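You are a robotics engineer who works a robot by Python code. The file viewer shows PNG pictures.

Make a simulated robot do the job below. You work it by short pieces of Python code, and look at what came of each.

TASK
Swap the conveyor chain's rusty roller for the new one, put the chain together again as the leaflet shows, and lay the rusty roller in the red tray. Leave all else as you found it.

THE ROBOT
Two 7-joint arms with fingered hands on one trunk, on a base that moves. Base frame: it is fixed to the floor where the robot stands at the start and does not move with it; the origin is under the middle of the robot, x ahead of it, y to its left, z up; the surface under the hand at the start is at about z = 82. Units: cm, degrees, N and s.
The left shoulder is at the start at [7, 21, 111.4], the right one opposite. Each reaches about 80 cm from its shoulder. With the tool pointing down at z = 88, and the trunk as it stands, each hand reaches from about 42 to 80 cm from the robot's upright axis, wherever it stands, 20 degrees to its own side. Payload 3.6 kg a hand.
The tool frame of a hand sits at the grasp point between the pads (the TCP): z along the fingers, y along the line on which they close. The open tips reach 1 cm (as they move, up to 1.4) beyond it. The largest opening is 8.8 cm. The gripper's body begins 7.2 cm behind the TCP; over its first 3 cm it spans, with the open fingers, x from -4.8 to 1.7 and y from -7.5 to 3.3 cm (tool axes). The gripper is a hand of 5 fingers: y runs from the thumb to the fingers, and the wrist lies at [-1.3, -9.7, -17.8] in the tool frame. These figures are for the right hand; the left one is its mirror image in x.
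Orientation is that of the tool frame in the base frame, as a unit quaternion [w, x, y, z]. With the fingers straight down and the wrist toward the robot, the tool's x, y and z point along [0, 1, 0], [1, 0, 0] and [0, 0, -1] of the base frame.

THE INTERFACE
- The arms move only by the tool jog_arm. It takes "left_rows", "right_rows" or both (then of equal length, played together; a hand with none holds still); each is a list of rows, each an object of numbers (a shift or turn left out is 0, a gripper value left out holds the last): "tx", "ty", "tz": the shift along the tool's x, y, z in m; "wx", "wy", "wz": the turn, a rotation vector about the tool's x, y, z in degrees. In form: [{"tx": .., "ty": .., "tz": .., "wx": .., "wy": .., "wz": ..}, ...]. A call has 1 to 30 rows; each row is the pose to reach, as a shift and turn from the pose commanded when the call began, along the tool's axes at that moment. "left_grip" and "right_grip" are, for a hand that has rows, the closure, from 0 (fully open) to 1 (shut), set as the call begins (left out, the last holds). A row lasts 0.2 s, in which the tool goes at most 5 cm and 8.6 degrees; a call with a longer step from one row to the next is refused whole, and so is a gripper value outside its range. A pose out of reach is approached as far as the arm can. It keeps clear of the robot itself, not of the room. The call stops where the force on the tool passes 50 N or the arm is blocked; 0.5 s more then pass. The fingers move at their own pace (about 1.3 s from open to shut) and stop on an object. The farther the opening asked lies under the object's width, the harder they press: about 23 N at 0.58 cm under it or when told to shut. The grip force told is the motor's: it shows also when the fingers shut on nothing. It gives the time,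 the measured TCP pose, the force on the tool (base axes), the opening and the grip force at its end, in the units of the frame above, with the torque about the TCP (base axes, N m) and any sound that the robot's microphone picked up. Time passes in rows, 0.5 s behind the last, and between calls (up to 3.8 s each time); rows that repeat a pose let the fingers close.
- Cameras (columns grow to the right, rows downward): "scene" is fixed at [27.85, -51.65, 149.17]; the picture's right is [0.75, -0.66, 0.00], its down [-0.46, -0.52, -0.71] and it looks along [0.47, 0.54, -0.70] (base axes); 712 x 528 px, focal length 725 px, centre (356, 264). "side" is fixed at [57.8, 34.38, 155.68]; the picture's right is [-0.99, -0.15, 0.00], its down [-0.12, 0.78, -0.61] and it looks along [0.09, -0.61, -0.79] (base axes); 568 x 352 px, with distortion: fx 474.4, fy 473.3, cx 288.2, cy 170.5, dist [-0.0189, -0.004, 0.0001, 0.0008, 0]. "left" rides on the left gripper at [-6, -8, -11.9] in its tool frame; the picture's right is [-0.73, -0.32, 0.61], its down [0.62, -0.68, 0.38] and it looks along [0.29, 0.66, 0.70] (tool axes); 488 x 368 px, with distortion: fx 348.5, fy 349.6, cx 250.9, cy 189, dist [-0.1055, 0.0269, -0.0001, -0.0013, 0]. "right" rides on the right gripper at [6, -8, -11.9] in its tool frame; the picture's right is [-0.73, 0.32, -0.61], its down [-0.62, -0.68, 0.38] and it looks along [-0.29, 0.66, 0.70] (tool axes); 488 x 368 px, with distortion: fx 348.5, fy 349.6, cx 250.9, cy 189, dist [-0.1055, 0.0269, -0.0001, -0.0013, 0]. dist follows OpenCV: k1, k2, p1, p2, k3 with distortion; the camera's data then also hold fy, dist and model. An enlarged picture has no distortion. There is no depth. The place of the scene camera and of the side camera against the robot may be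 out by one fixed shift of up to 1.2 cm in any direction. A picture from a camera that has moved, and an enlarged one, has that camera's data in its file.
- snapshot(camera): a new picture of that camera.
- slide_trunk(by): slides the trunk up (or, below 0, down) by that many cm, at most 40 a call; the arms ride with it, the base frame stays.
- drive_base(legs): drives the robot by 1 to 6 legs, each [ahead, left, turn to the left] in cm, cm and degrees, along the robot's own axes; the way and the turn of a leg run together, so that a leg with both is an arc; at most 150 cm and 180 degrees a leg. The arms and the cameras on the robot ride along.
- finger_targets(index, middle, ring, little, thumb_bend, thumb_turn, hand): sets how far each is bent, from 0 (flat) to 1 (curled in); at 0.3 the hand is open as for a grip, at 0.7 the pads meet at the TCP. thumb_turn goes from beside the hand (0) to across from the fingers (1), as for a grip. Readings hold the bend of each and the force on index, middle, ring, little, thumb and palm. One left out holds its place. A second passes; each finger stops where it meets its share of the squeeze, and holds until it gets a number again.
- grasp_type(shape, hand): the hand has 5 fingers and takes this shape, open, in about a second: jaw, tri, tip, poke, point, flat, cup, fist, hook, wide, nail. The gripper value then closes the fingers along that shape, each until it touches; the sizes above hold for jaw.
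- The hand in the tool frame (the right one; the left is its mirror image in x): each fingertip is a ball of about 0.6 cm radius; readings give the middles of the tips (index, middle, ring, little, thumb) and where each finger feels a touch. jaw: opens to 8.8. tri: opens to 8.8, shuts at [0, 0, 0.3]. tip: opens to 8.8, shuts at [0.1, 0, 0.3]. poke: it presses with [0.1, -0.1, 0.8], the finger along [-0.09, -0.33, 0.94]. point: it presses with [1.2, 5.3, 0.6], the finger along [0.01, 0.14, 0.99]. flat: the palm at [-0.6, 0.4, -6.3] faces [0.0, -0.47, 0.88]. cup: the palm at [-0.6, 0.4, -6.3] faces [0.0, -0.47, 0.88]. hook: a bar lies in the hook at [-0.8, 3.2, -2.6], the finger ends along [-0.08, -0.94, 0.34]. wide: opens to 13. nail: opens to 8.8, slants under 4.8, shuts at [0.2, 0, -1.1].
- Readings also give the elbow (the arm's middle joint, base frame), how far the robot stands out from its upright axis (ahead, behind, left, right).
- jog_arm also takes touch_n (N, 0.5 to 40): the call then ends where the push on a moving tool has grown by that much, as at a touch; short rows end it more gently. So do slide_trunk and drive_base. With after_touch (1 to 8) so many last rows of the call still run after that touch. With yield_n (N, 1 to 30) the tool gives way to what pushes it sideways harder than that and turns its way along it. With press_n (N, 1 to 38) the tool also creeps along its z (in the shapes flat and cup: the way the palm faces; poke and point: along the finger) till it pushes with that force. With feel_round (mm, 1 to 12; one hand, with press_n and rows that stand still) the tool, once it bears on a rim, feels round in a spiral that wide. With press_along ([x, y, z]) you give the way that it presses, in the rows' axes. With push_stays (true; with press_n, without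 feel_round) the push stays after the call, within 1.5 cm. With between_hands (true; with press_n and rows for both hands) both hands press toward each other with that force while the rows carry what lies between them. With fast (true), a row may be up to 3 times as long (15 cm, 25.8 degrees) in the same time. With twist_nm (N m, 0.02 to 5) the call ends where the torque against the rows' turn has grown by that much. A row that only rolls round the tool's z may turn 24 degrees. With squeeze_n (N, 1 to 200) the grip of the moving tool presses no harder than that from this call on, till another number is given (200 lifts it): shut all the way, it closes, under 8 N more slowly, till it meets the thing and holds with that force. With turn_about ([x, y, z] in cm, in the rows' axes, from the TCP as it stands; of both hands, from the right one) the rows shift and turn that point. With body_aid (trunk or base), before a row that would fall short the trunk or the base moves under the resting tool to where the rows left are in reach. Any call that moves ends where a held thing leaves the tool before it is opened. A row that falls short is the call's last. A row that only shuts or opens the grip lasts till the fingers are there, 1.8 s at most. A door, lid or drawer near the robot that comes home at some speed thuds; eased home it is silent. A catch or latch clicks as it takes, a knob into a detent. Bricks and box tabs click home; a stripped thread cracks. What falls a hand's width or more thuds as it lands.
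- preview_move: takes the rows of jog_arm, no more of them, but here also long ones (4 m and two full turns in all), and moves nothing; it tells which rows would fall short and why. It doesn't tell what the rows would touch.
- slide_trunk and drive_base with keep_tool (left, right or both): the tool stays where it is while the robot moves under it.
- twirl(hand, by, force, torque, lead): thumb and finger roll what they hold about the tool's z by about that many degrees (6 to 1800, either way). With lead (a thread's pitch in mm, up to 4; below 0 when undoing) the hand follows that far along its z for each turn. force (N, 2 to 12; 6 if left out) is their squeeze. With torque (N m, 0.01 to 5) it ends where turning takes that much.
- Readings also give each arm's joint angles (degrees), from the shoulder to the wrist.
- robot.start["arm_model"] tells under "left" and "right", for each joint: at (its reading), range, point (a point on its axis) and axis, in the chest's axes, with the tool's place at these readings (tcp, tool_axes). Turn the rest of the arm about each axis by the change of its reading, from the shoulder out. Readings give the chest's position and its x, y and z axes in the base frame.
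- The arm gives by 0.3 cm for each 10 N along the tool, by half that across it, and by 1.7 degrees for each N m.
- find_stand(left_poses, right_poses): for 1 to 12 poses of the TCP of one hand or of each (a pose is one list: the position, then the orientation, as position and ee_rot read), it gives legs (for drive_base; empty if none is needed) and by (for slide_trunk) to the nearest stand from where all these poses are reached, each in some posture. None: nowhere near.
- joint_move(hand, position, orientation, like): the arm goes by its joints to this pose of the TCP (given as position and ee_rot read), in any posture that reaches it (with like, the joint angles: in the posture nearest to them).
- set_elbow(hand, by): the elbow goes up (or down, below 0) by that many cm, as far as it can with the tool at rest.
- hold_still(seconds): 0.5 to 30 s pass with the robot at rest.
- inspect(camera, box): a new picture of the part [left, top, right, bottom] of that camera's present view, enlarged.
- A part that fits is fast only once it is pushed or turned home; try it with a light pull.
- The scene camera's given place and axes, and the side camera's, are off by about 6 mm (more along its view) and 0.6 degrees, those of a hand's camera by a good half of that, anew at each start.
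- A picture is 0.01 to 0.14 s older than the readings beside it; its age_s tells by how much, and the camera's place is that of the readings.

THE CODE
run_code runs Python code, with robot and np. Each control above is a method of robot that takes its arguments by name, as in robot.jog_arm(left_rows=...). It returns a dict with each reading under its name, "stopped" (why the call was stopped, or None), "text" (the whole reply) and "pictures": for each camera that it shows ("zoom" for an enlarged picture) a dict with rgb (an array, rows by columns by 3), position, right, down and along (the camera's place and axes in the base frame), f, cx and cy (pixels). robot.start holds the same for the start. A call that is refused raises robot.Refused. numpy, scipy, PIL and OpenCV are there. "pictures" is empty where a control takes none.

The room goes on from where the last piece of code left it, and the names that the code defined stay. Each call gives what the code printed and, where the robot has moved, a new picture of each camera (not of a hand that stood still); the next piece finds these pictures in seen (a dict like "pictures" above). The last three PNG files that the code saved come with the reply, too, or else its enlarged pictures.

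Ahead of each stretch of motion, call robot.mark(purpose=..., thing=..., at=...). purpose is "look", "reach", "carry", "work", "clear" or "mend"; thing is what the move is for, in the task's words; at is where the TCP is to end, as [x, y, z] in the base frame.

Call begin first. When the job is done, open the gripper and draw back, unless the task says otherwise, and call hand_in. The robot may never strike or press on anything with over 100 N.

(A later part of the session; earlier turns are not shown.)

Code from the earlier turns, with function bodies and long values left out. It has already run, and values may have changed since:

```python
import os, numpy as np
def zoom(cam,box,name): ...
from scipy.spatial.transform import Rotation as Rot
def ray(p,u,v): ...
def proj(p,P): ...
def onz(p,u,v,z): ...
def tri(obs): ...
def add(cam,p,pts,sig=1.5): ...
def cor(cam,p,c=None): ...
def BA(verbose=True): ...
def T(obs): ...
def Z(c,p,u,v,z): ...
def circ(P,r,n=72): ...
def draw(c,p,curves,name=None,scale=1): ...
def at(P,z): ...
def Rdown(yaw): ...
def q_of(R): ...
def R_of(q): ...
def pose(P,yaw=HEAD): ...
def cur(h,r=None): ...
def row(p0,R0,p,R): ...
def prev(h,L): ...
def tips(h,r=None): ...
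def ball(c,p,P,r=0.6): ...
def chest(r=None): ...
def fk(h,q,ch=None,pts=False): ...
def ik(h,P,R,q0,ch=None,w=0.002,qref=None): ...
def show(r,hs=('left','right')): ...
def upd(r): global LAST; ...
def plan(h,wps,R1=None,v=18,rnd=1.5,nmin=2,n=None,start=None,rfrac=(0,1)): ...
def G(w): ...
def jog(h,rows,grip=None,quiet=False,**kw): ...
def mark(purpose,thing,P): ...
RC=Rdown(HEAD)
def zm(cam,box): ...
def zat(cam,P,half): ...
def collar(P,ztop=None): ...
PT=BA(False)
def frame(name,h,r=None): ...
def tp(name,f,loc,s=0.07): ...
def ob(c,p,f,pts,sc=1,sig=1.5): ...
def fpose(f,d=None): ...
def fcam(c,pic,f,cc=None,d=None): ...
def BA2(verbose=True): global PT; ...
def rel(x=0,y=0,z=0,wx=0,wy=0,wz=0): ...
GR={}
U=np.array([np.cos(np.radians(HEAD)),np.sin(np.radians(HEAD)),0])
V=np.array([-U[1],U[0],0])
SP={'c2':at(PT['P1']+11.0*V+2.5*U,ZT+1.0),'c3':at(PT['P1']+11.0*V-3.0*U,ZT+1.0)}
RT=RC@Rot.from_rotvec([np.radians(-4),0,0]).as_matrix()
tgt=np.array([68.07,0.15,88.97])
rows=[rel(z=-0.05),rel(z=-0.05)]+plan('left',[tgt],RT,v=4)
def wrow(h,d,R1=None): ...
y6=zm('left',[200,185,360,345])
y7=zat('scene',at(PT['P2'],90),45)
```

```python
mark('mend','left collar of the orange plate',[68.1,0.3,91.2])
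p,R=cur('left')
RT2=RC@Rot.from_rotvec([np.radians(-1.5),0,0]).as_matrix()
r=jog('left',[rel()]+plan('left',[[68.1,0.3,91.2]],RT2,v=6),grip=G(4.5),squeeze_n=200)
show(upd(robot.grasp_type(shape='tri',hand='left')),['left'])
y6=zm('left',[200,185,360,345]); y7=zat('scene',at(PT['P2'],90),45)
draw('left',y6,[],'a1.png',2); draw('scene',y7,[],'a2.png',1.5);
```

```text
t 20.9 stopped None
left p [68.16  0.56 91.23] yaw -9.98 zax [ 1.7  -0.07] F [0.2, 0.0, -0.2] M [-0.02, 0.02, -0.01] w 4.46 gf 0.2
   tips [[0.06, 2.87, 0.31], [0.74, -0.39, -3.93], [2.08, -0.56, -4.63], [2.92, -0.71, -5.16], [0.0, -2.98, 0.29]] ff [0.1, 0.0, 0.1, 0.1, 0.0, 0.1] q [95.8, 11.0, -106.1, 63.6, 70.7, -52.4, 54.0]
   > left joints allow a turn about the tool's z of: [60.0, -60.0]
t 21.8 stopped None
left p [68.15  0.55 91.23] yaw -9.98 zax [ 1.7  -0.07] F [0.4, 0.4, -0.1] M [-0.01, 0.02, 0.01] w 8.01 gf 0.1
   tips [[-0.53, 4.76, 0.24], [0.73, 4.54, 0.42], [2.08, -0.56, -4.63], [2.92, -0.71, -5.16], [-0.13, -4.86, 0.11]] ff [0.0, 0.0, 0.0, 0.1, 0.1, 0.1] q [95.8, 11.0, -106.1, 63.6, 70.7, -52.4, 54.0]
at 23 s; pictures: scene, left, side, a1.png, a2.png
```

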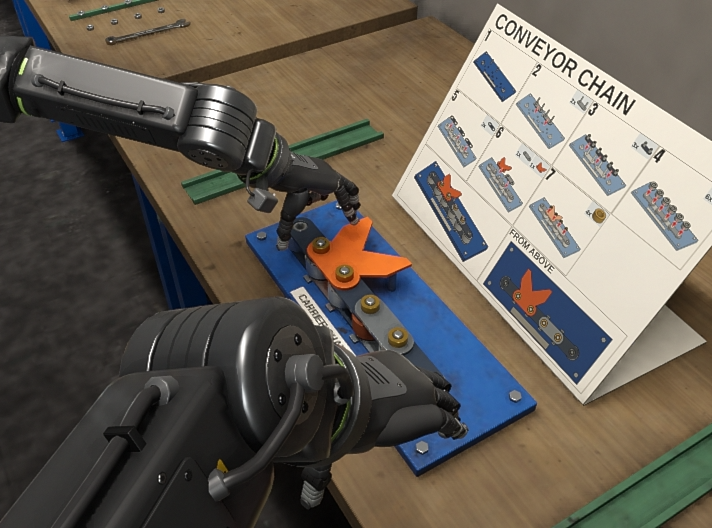

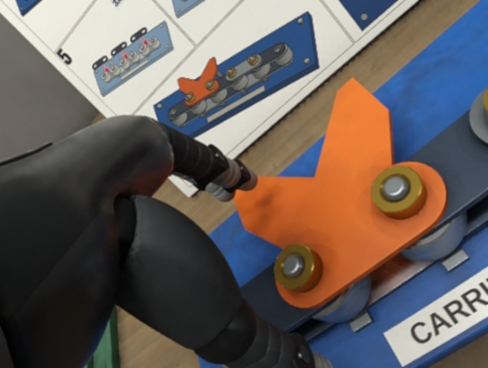

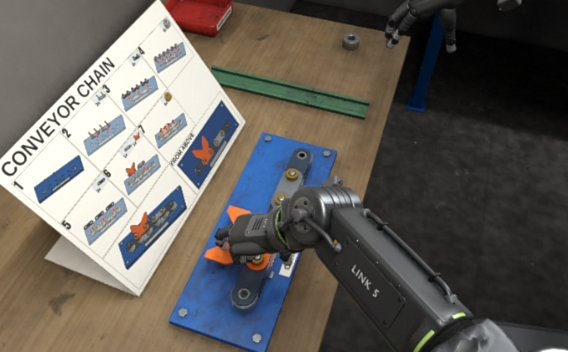

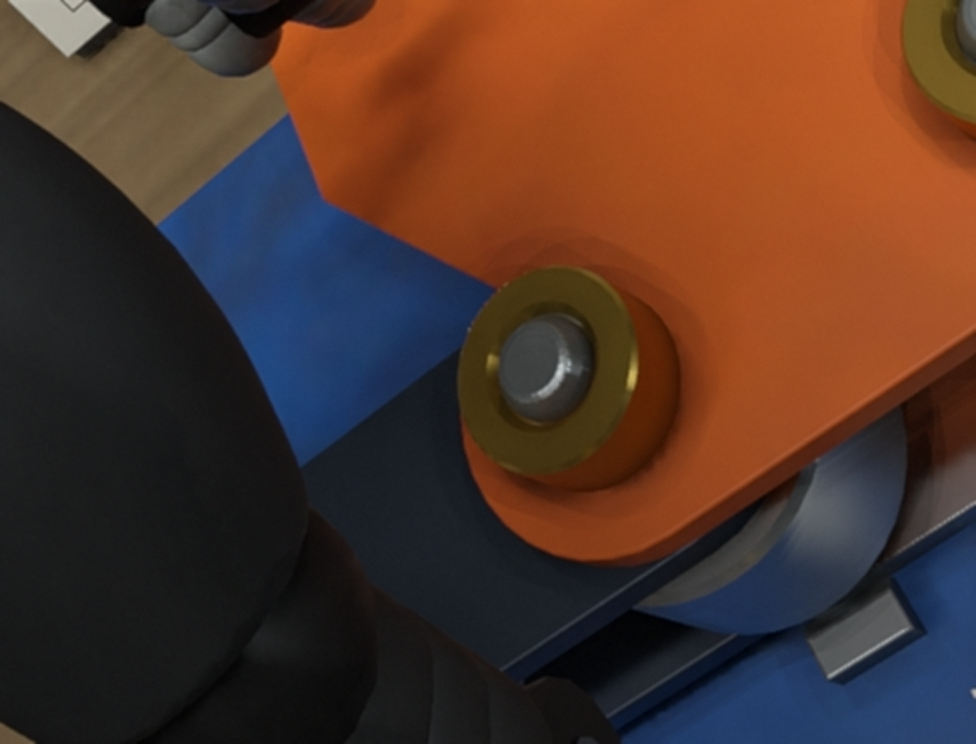

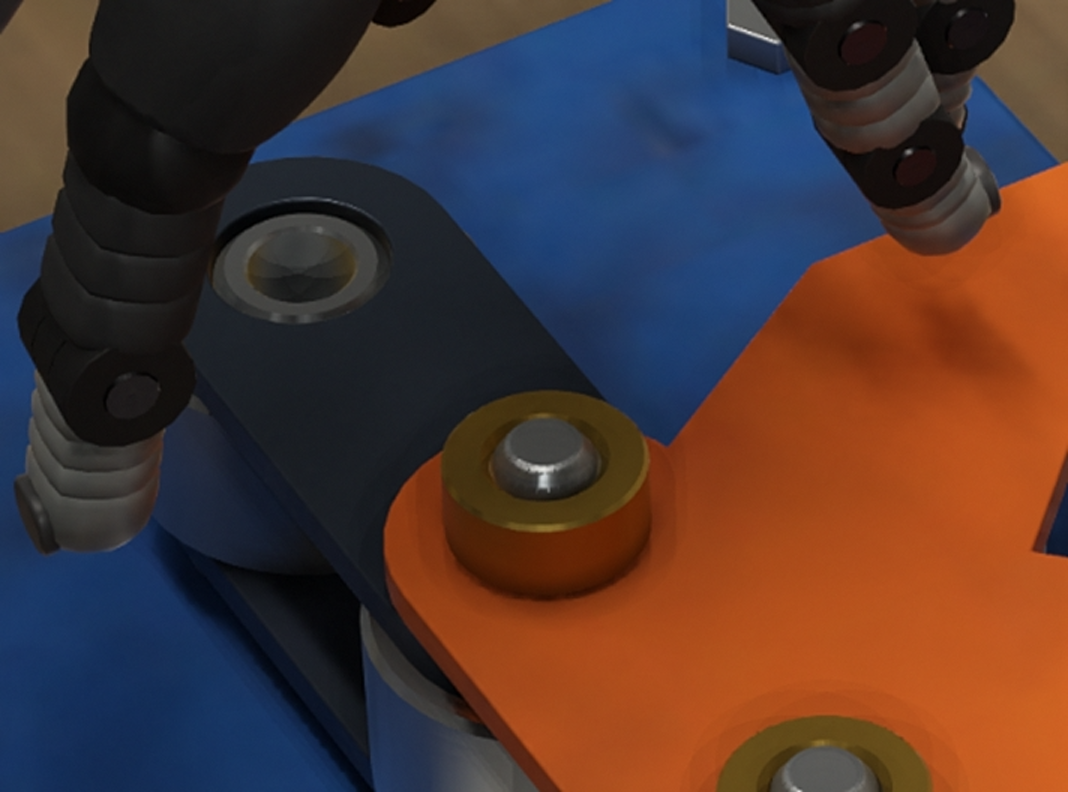

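```python
tgt=np.array([68.02,0.22,89.02])
mark('reach','left collar of the orange plate',tgt)
r=jog('left',[rel()]+plan('left',[tgt+[0,0,1.0],tgt],RC,v=3,rnd=0.3),grip=G(3.1))
y6=zm('left',[200,185,360,345]); y7=zat('scene',at(PT['P2'],90),45)
draw('left',y6,[],'a1.png',2); draw('scene',y7,[],'a2.png',1.5);
```

```text
t 27.2 stopped None
left p [68.06  0.34 88.92] yaw -10.14 zax [ 0.15 -0.18] F [-0.5, 0.1, 0.0] M [0.02, 0.0, 0.02] w 2.87 gf 0.1
   tips [[-0.67, 2.08, 0.3], [0.67, 2.2, 0.32], [2.07, -0.58, -4.62], [2.92, -0.71, -5.16], [0.02, -2.17, 0.24]] ff [0.0, 0.1, 0.0, 0.0, 0.0, 0.0] q [93.4, 9.8, -105.9, 61.2, 71.1, -51.8, 52.8]
   > left joints allow a turn about the tool's z of: [60.0, -50.0]
at 27 s; pictures: scene, left, side, a1.png, a2.png
```

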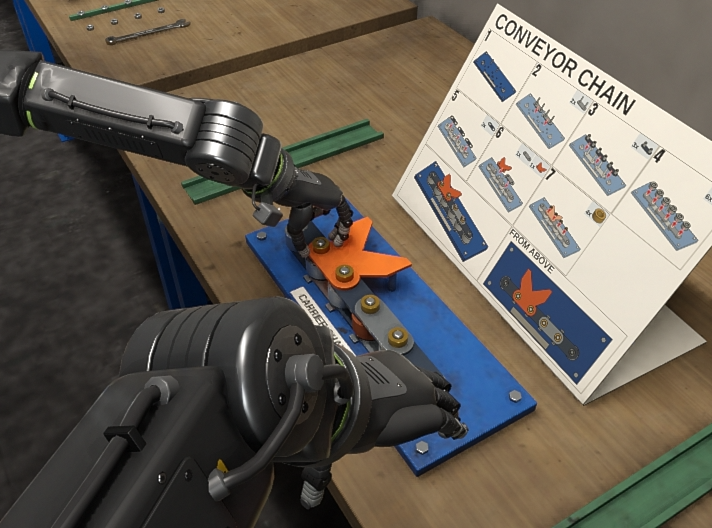

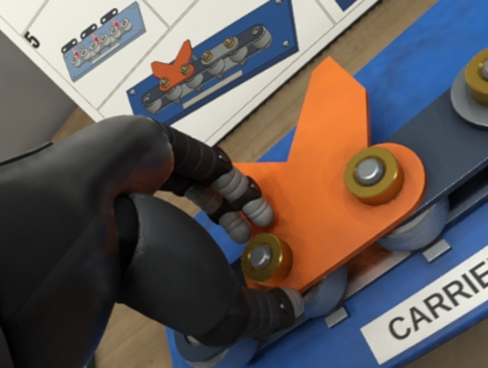

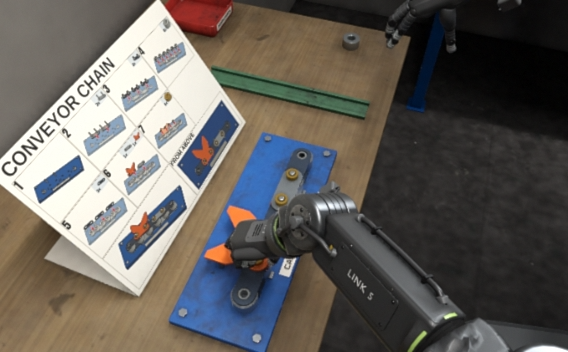

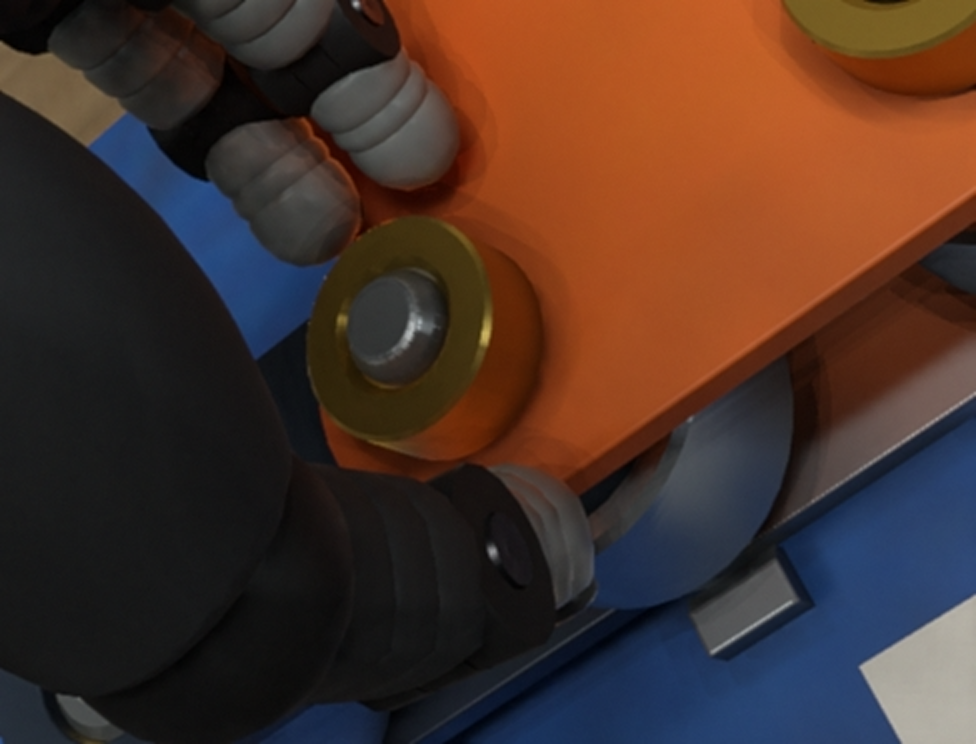

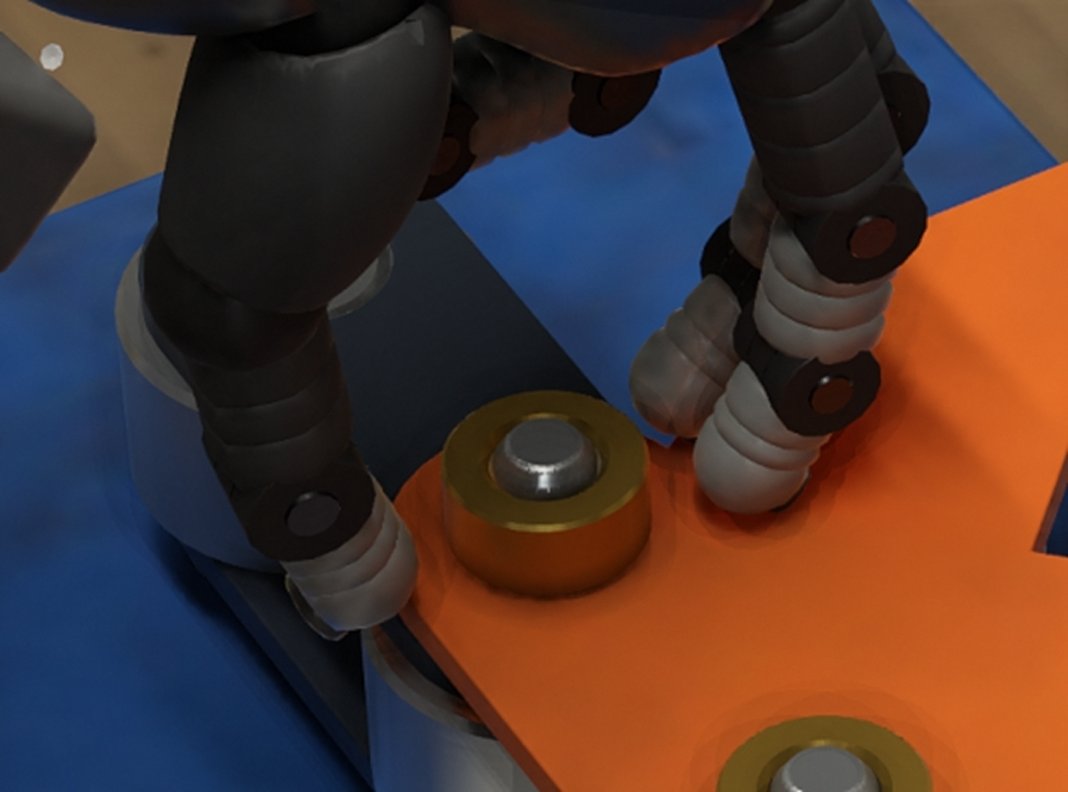

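```python
r=jog('left',[rel(z=-0.05)],grip=1.0,squeeze_n=200)
r=upd(robot.hold_still(seconds=0.8)); show(r,['left'])
y6=zm('left',[200,185,360,345]); y7=zat('scene',at(PT['P2'],90),45)
draw('left',y6,[],'a1.png',2); draw('scene',y7,[],'a2.png',1.5);
```

```text
t 28.5 stopped None
left p [68.02  0.31 88.89] yaw -10.14 zax [ 0.22 -0.26] F [-0.2, -1.7, 0.2] M [0.04, -0.01, 0.02] w 1.4 gf 15.8
   tips [[-0.73, 1.23, 0.25], [0.72, 1.41, 0.26], [2.11, -0.54, -4.83], [2.95, -0.81, -5.43], [-0.17, -1.14, 0.17]] ff [10.2, 10.8, 0.0, 0.0, 19.6, 0.0] q [93.4, 9.9, -105.9, 61.4, 70.9, -51.8, 53.1]
   > left_touch: [[-0.59, 1.04, 0.28], [0.58, 1.12, 0.29], -, -, [-0.09, -0.8, 0.17]]
   > left joints allow a turn about the tool's z of: [60.0, -50.0]
t 29.3 stopped None
left p [68.01  0.3  88.89] yaw -10.14 zax [ 0.15 -0.18] F [-1.1, -3.3, 1.1] M [0.03, 0.02, 0.0] w 1.25 gf 22.7
   tips [[-0.78, 1.23, 0.39], [0.79, 1.39, 0.32], [1.99, -0.57, -5.27], [3.0, -0.6, -5.79], [-0.17, -1.14, 0.17]] ff [8.5, 10.8, 0.1, 0.0, 18.4, 0.0] q [93.4, 9.9, -105.9, 61.4, 71.0, -51.8, 53.1]
   > left_mean force: [-0.58, -2.09, 0.18]
   > left_touch: [[-0.6, 1.03, 0.25], [0.54, 1.07, 0.36], -, -, [-0.05, -0.82, 0.19]]
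   > right_mean force: [-0.36, -0.11, 0.42]
at 29 s; pictures: scene, left, side, a1.png, a2.png
```

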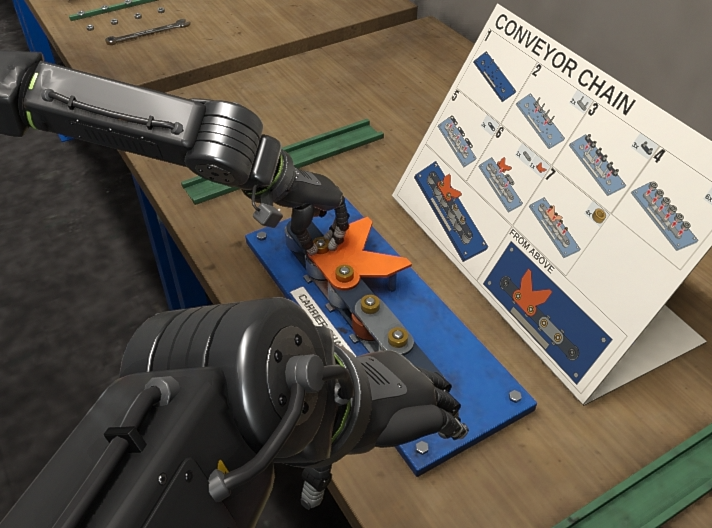

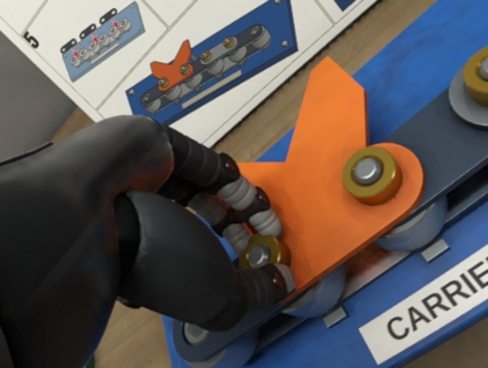

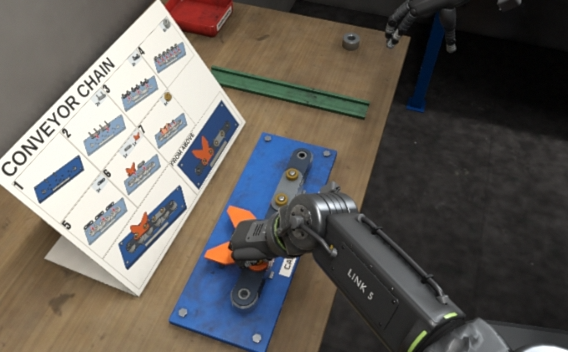

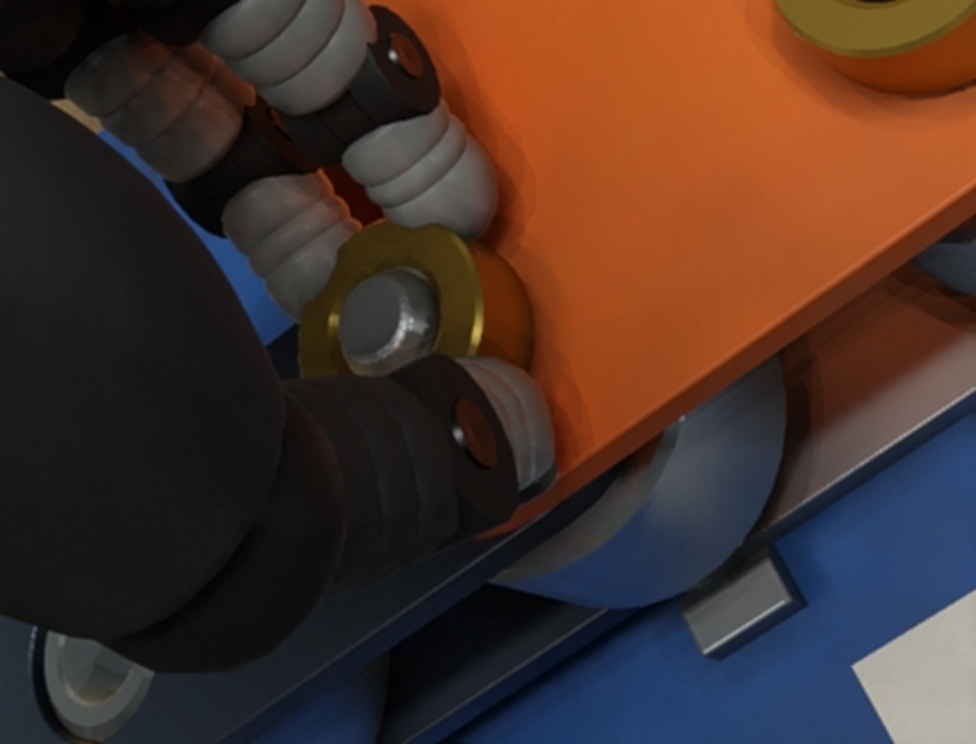

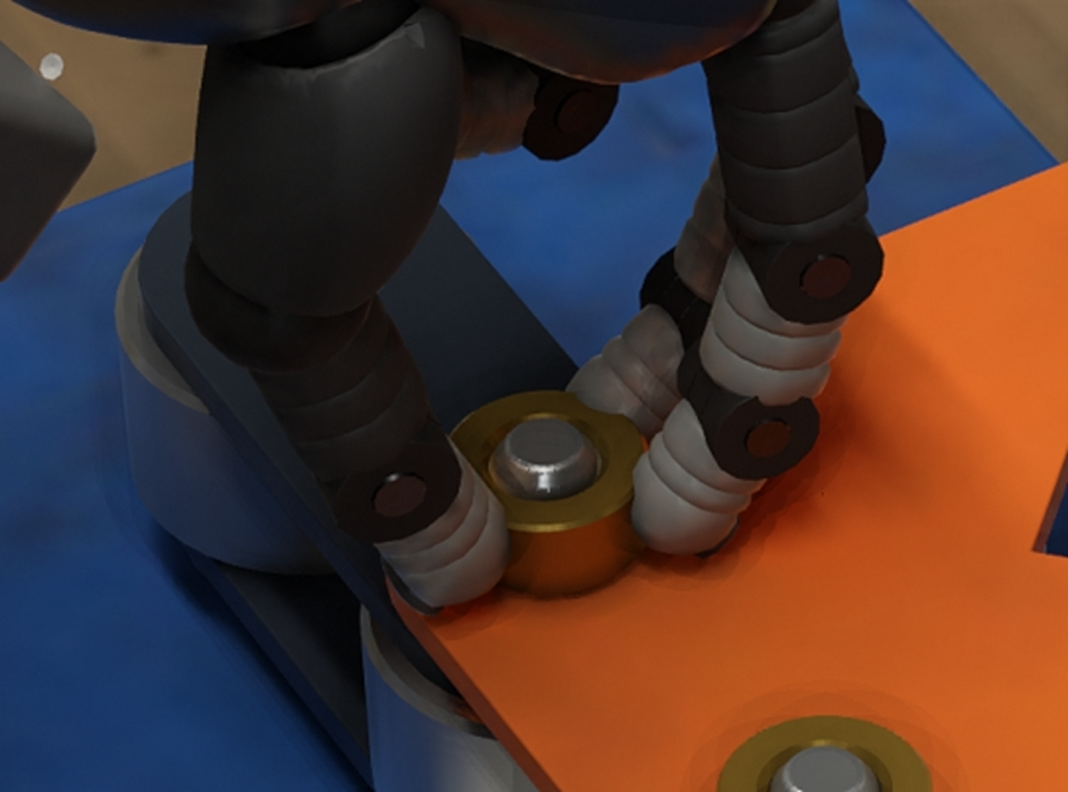

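```python
GR['c2_pick']=cur('left')
mark('work','left collar of the orange plate',[68.0,0.3,91.4])
r=jog('left',[wrow('left',[0,0.04,0.25]),wrow('left',[0,0.04,0.5])])
y6=zm('left',[200,185,360,345]); y7=zat('scene',at(PT['P2'],90),45)
draw('left',y6,[],'a1.png',2); draw('scene',y7,[],'a2.png',1.5);
```

```text
t 30.1 stopped None
left p [68.05  0.38 89.16] yaw -9.82 zax [-0.25 -0.06] F [-1.4, -2.7, -5.9] M [0.06, -0.05, 0.1] w 1.06 gf 23.1
   tips [[-0.88, 0.9, 0.29], [0.5, 1.51, 0.28], [2.07, -0.39, -5.5], [3.1, -0.37, -5.91], [-0.17, -1.14, 0.17]] ff [15.1, 19.3, 0.0, 0.1, 21.1, 0.1] q [93.6, 9.8, -105.7, 61.4, 71.2, -52.4, 53.2]
   > left_touch: [[-0.7, 0.92, 0.3], [0.34, 1.18, 0.61], -, -, [-0.12, -0.83, 0.14]]
   > left joints allow a turn about the tool's z of: [60.0, -50.0]
at 30 s; pictures: scene, side, a1.png, a2.png
```

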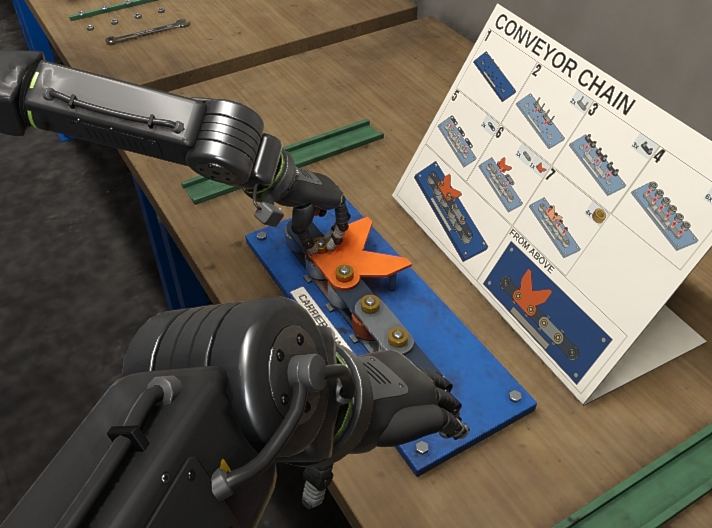

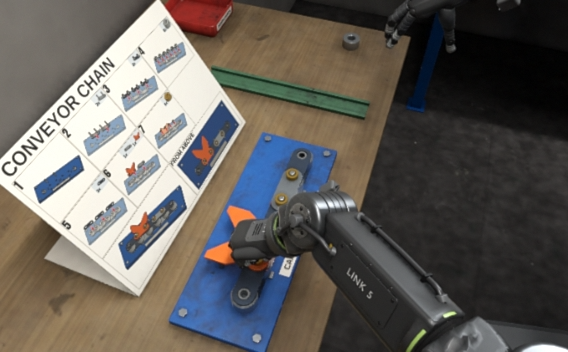

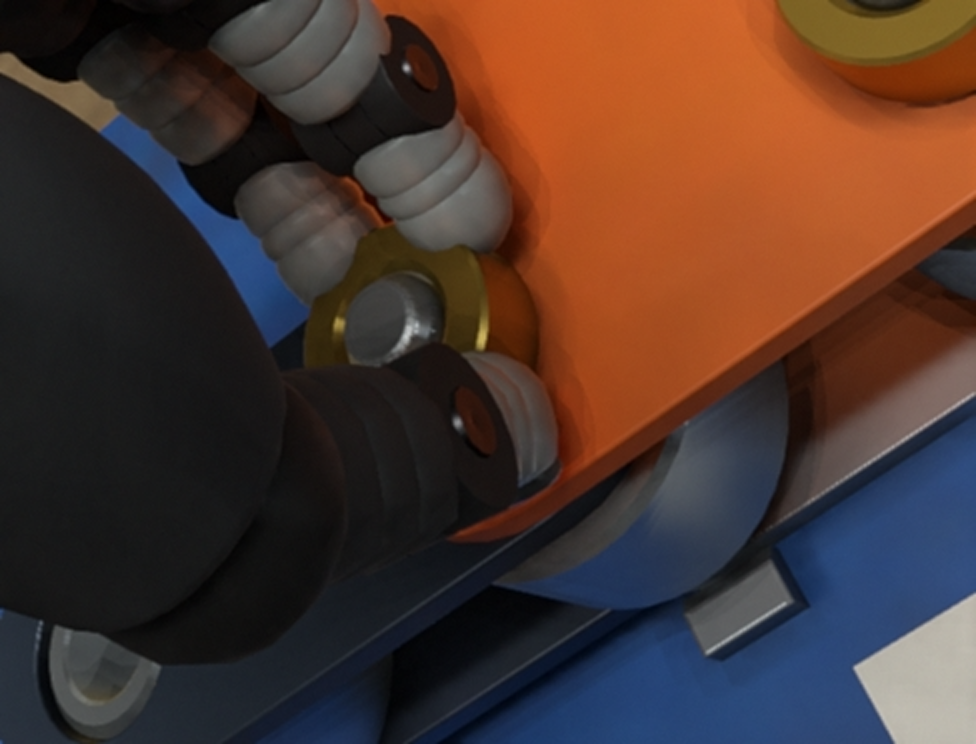

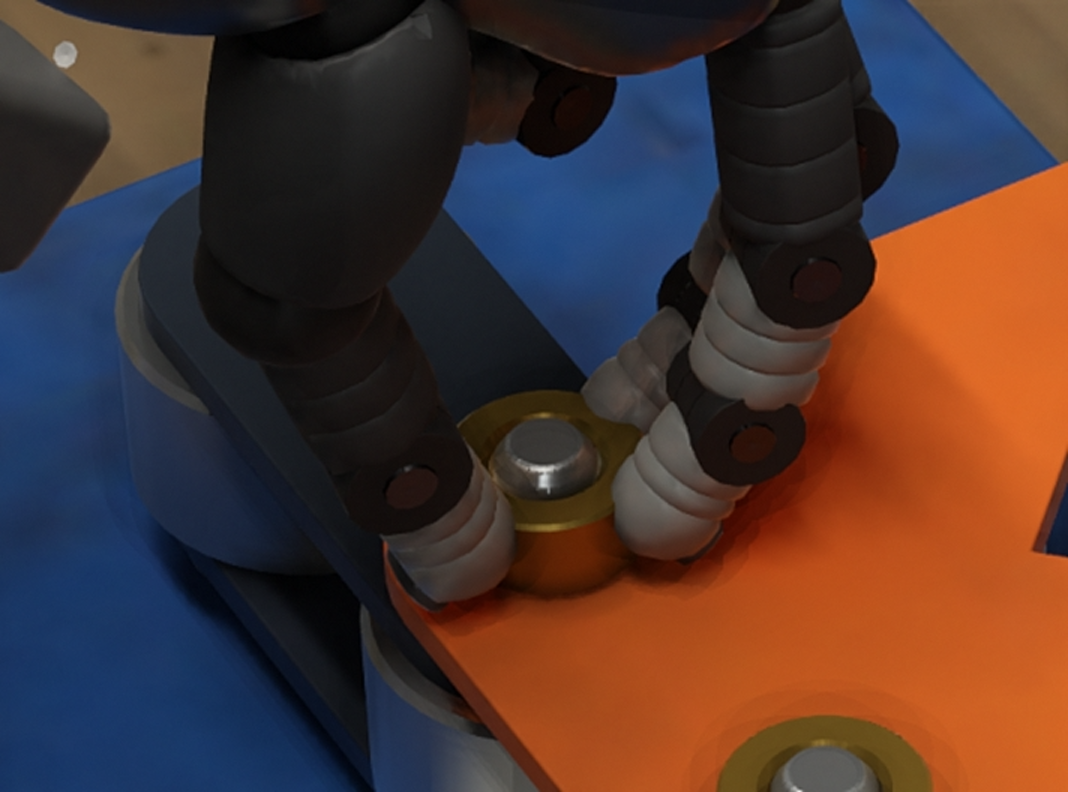

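```python
r=jog('left',[wrow('left',[0,0,0.2*i]) for i in range(1,5)],touch_n=6)
y6=zm('left',[200,185,360,345]); y7=zat('scene',at(PT['P2'],90),45)
draw('left',y6,[],'a1.png',2); draw('scene',y7,[],'a2.png',1.5);
```

```text
t 31.6 stopped None
left p [67.89  0.44 90.35] yaw -9.82 zax [-0.03 -0.32] F [0.4, 0.5, -0.1] M [0.0, 0.03, -0.02] w 1.2 gf 16.1
   tips [[-0.67, 0.74, 0.13], [0.88, 1.3, 0.35], [2.07, -0.39, -5.5], [3.1, -0.37, -5.91], [-0.47, -0.6, 0.16]] ff [2.4, 11.1, 0.0, 0.0, 10.4, 0.0] q [94.5, 10.0, -105.0, 61.6, 71.8, -53.3, 52.5]
   > left_touch: [[-0.6, 0.77, 0.1], [0.91, 1.15, 0.29], -, -, [-0.4, -0.54, 0.05]]
   > left joints allow a turn about the tool's z of: [60.0, -50.0]
   > heard: pop
at 32 s; pictures: scene, left, side, a1.png, a2.png
```

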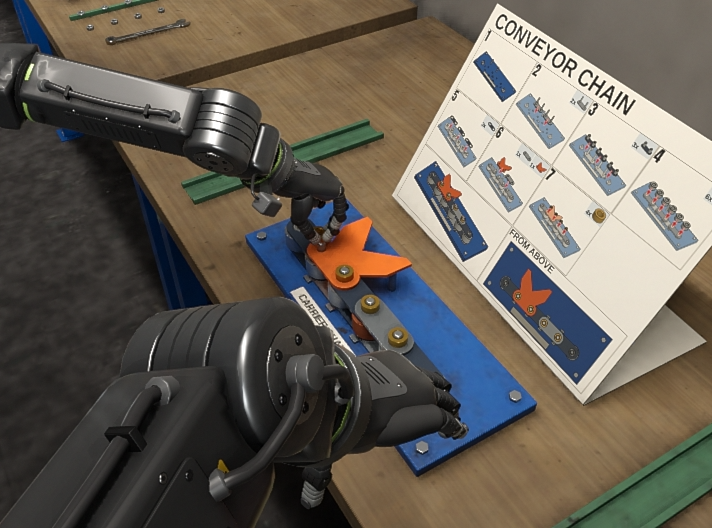

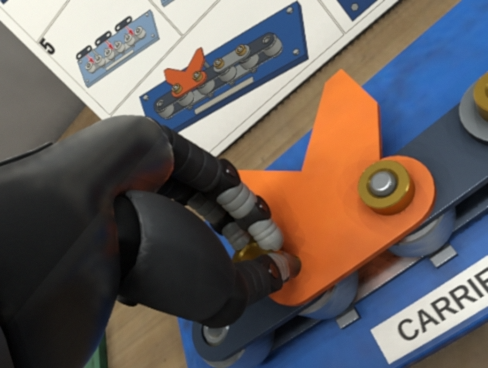

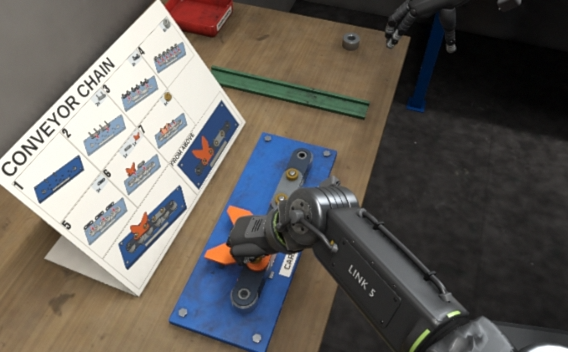

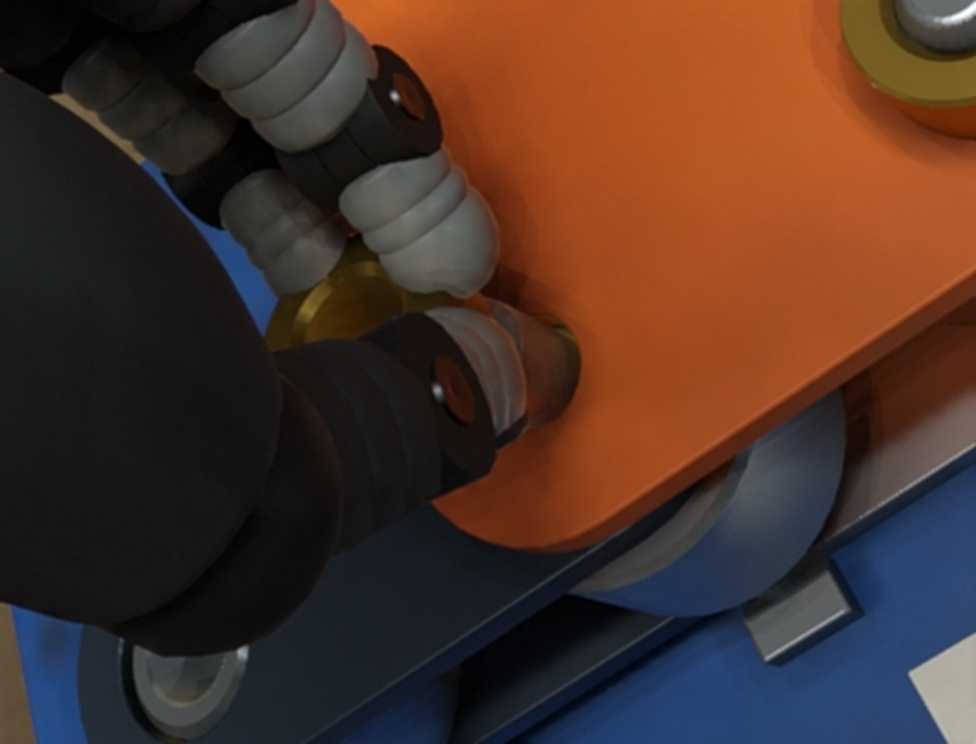

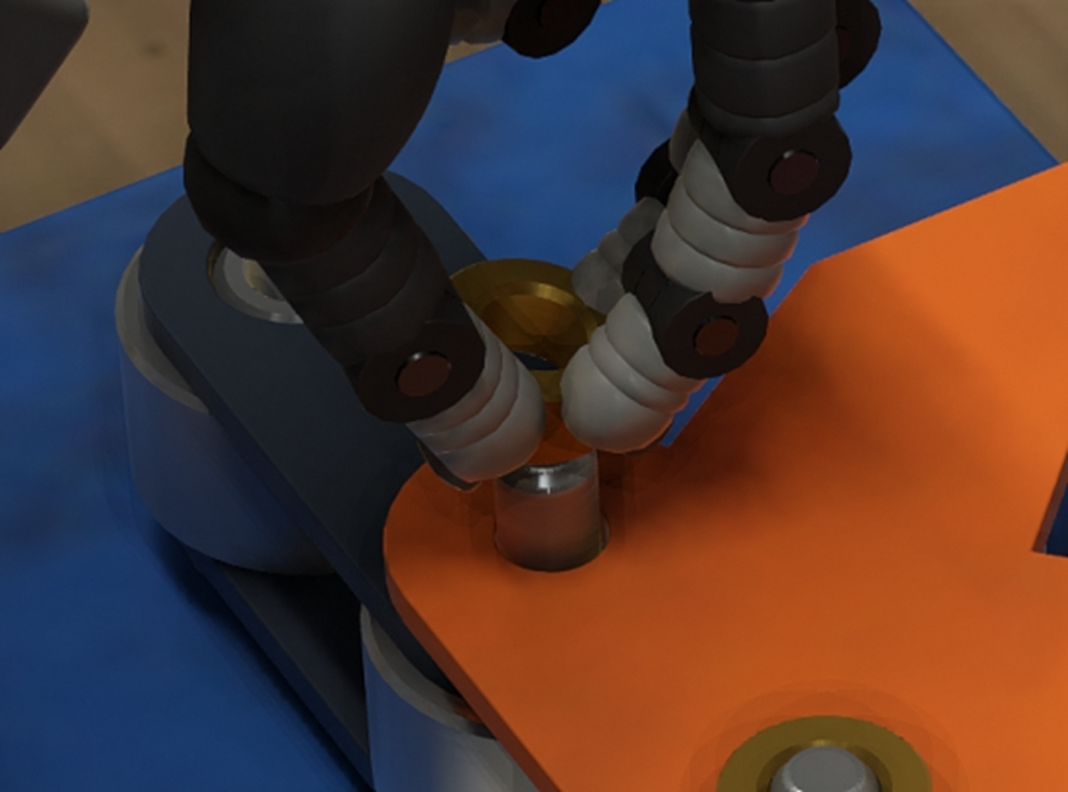

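```python
ZT=82.38
tgt=at(SP['c2'],ZT+0.85)
mark('carry','left collar of the orange plate',tgt)
p,R=cur('left')
r=jog('left',plan('left',[at(p,92.5),at(PT['P1']+4*V+1.5*U,92.0),tgt+[0,-0.5,5],tgt+[0,0,0.9]],RC,v=16,rnd=1.2),squeeze_n=8)
y6=zm('left',[200,185,360,345]); y7=zat('scene',cur('left')[0],45)
draw('left',y6,[],'a1.png',2); draw('scene',y7,[],'a2.png',1.5);
```

```text
t 34.3 stopped None
left p [73.55 16.16 84.21] yaw -9.82 zax [0.18 0.15] F [-0.9, 0.6, 0.0] M [0.03, -0.01, -0.06] w 1.43 gf 8.1
   tips [[-0.73, 0.8, 0.11], [0.75, 1.39, 0.26], [2.07, -0.39, -5.5], [3.1, -0.37, -5.91], [0.03, -0.97, 0.11]] ff [0.7, 5.4, 0.1, 0.0, 5.6, 0.0] q [85.0, 18.6, -102.0, 43.0, 83.7, -41.7, 21.3]
   > left_touch: [[-0.29, 0.65, 0.13], [0.81, 1.16, 0.26], -, -, [0.11, -0.81, 0.19]]
   > left joints allow a turn about the tool's z of: [20.0, -50.0]
at 34 s; pictures: scene, left, side, a1.png, a2.png
```

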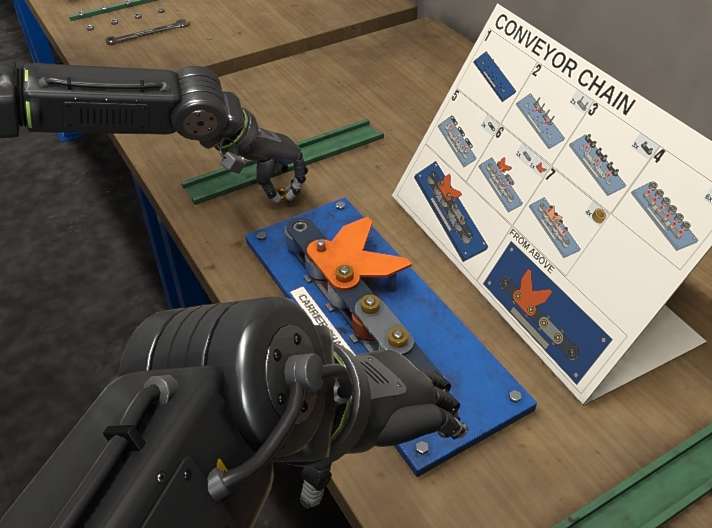

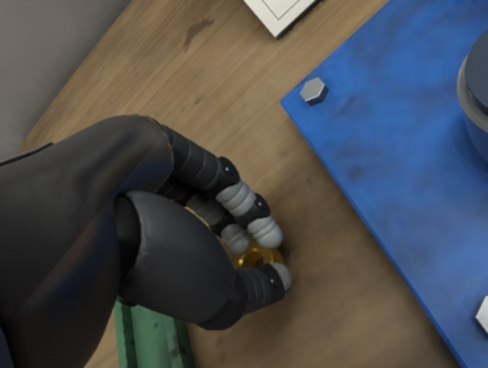

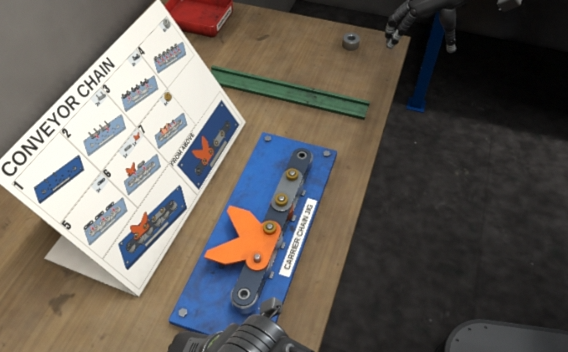

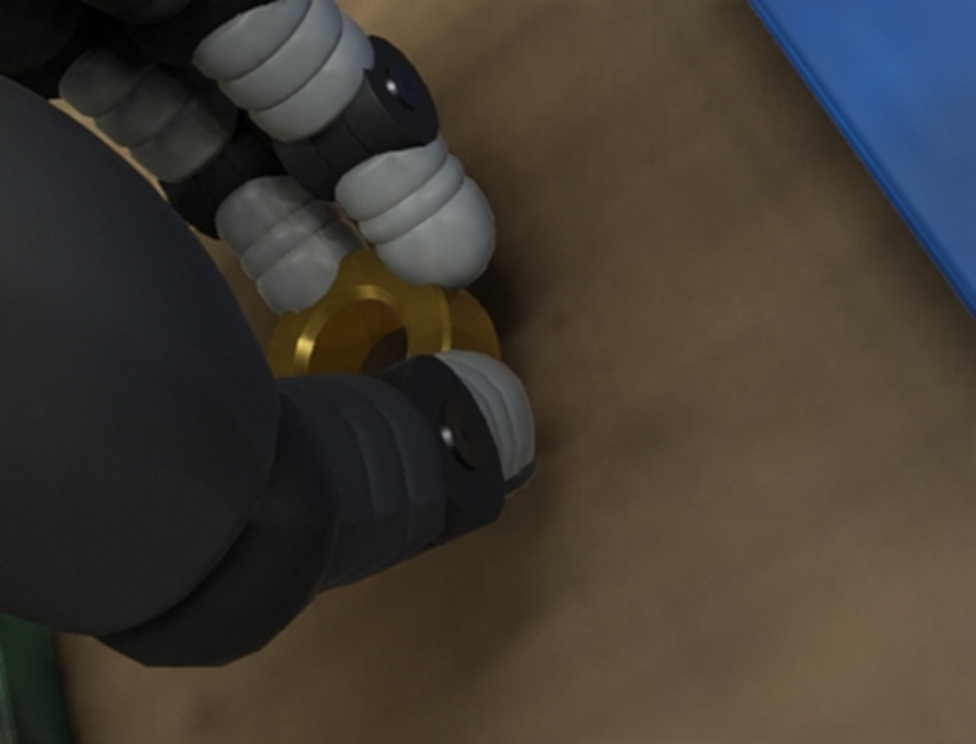

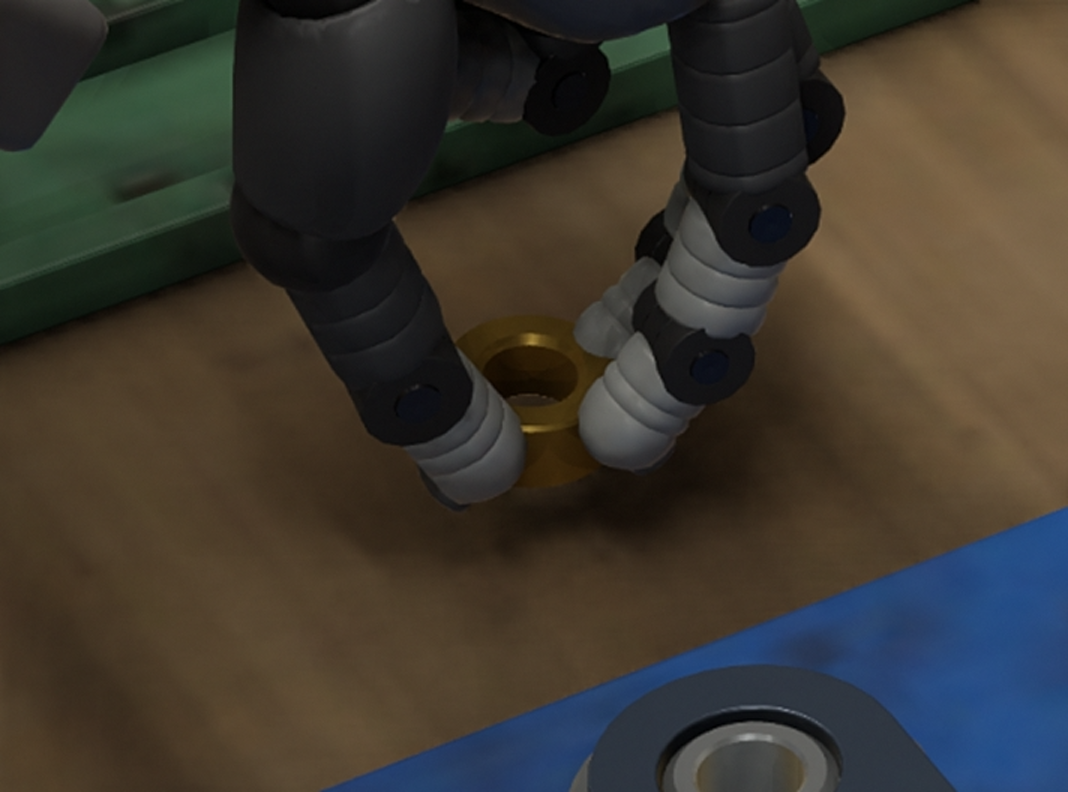

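```python
def down(h,d,step=0.2,touch=2.0,xy=None,R1=None,**kw):
    p,R=cur(h); n=int(np.ceil(d/step)); dx=np.zeros(2) if xy is None else np.array(xy[:2])-p[:2]
    rows=[row(p,R,p+np.r_[dx*min(1,(i+1)/2),-d*(i+1)/n],R if R1 is None else R1) for i in range(n)]
    return jog(h,rows,touch_n=touch,**kw)
r=down('left',1.5,0.22)
GR['c2_set']=cur('left')
```

```text
t 36.4 stopped stopped in row 7 (left hand): the force on the tool changed by as much as was asked; the commanded pose now lies on the row's line, as far along as the tool got
left p [73.62 16.26 83.  ] yaw -9.82 zax [0.1  0.24] F [-1.2, 0.1, 0.4] M [-0.02, -0.02, 0.0] w 1.3 gf 7.5
   tips [[-0.73, 0.8, 0.11], [0.84, 1.28, 0.33], [2.07, -0.39, -5.5], [3.1, -0.37, -5.91], [0.03, -0.97, 0.11]] ff [0.6, 5.5, 0.0, 0.0, 6.0, 0.0] q [83.7, 18.3, -101.6, 42.1, 83.1, -40.8, 21.1]
   > left_touch: [[-0.29, 0.64, 0.17], [0.72, 1.19, 0.34], -, -, [-0.04, -0.77, 0.24]]
   > left joints allow a turn about the tool's z of: [10.0, -50.0]
   > stopped in row 7 (left hand): the force on the tool changed by as much as was asked; the commanded pose now lies on the row's line, as far along as the tool got
at 36 s; pictures: scene, left, side
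```

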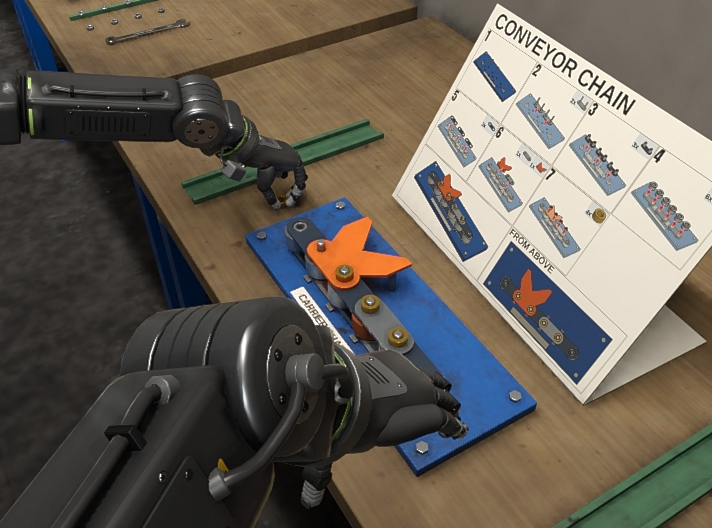

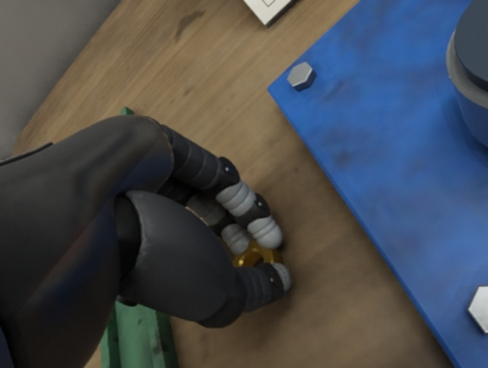

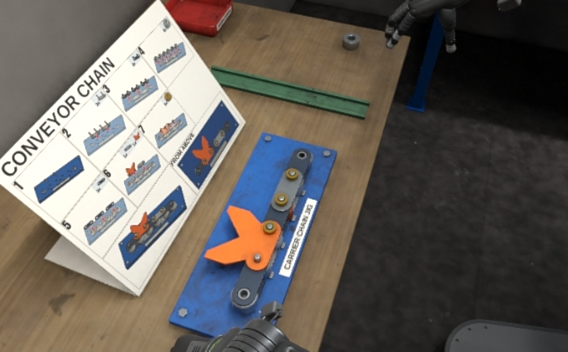

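```python
PL={2:np.array([68.12,0.28,0])}
for i in (1,3,4,5,6): PL[i]=PL[2]-(i-2)*5.75*V
p,R=cur('left')
mark('clear','left collar of the orange plate',p+[0,0,3])
r=jog('left',[rel(),rel(z=-0.05)],grip=G(3.2),quiet=True)
tgt=at(PL[3]-0.08*U,88.95)
mark('reach','right collar of the orange plate',tgt)
r=jog('left',plan('left',[p+[0,0,4],at(p-3*V-1.5*U,91.5),at(PL[2],93),tgt+[0,0,3.2],tgt+[0,0,1.3]],RC,v=18,rnd=1.0))
y6=zm('left',[200,185,360,345]); y7=zat('scene',at(PT['P3'],90),45); y8=zat('scene',p,45)
draw('left',y6,collar(PT['P3']),'a1.png',2); draw('scene',y7,[ball('scene',y7,t) for t in tips('left')[[0,1,4]]],'a2.png',1.5); draw('scene',y8,[circ(at(p,82.15),1.1),circ(at(p,83.15),1.1)],'a3.png',1);
```

```text
t 41.6 stopped None
left p [66.89 -5.4  90.32] yaw -10.14 zax [-0.16  0.01] F [0.0, -0.2, 0.4] M [0.02, -0.01, -0.01] w 3.28 gf 0.1
   tips [[-0.67, 2.19, 0.31], [0.73, 2.18, 0.37], [2.14, -0.6, -4.54], [2.99, -0.79, -5.2], [0.01, -2.38, 0.16]] ff [0.1, 0.0, 0.0, 0.0, 0.1, 0.0] q [94.6, 1.6, -105.0, 56.1, 72.4, -55.2, 54.6]
   > left joints allow a turn about the tool's z of: [50.0, -40.0]
at 42 s; pictures: scene, left, side, a1.png, a2.png, a3.png
```

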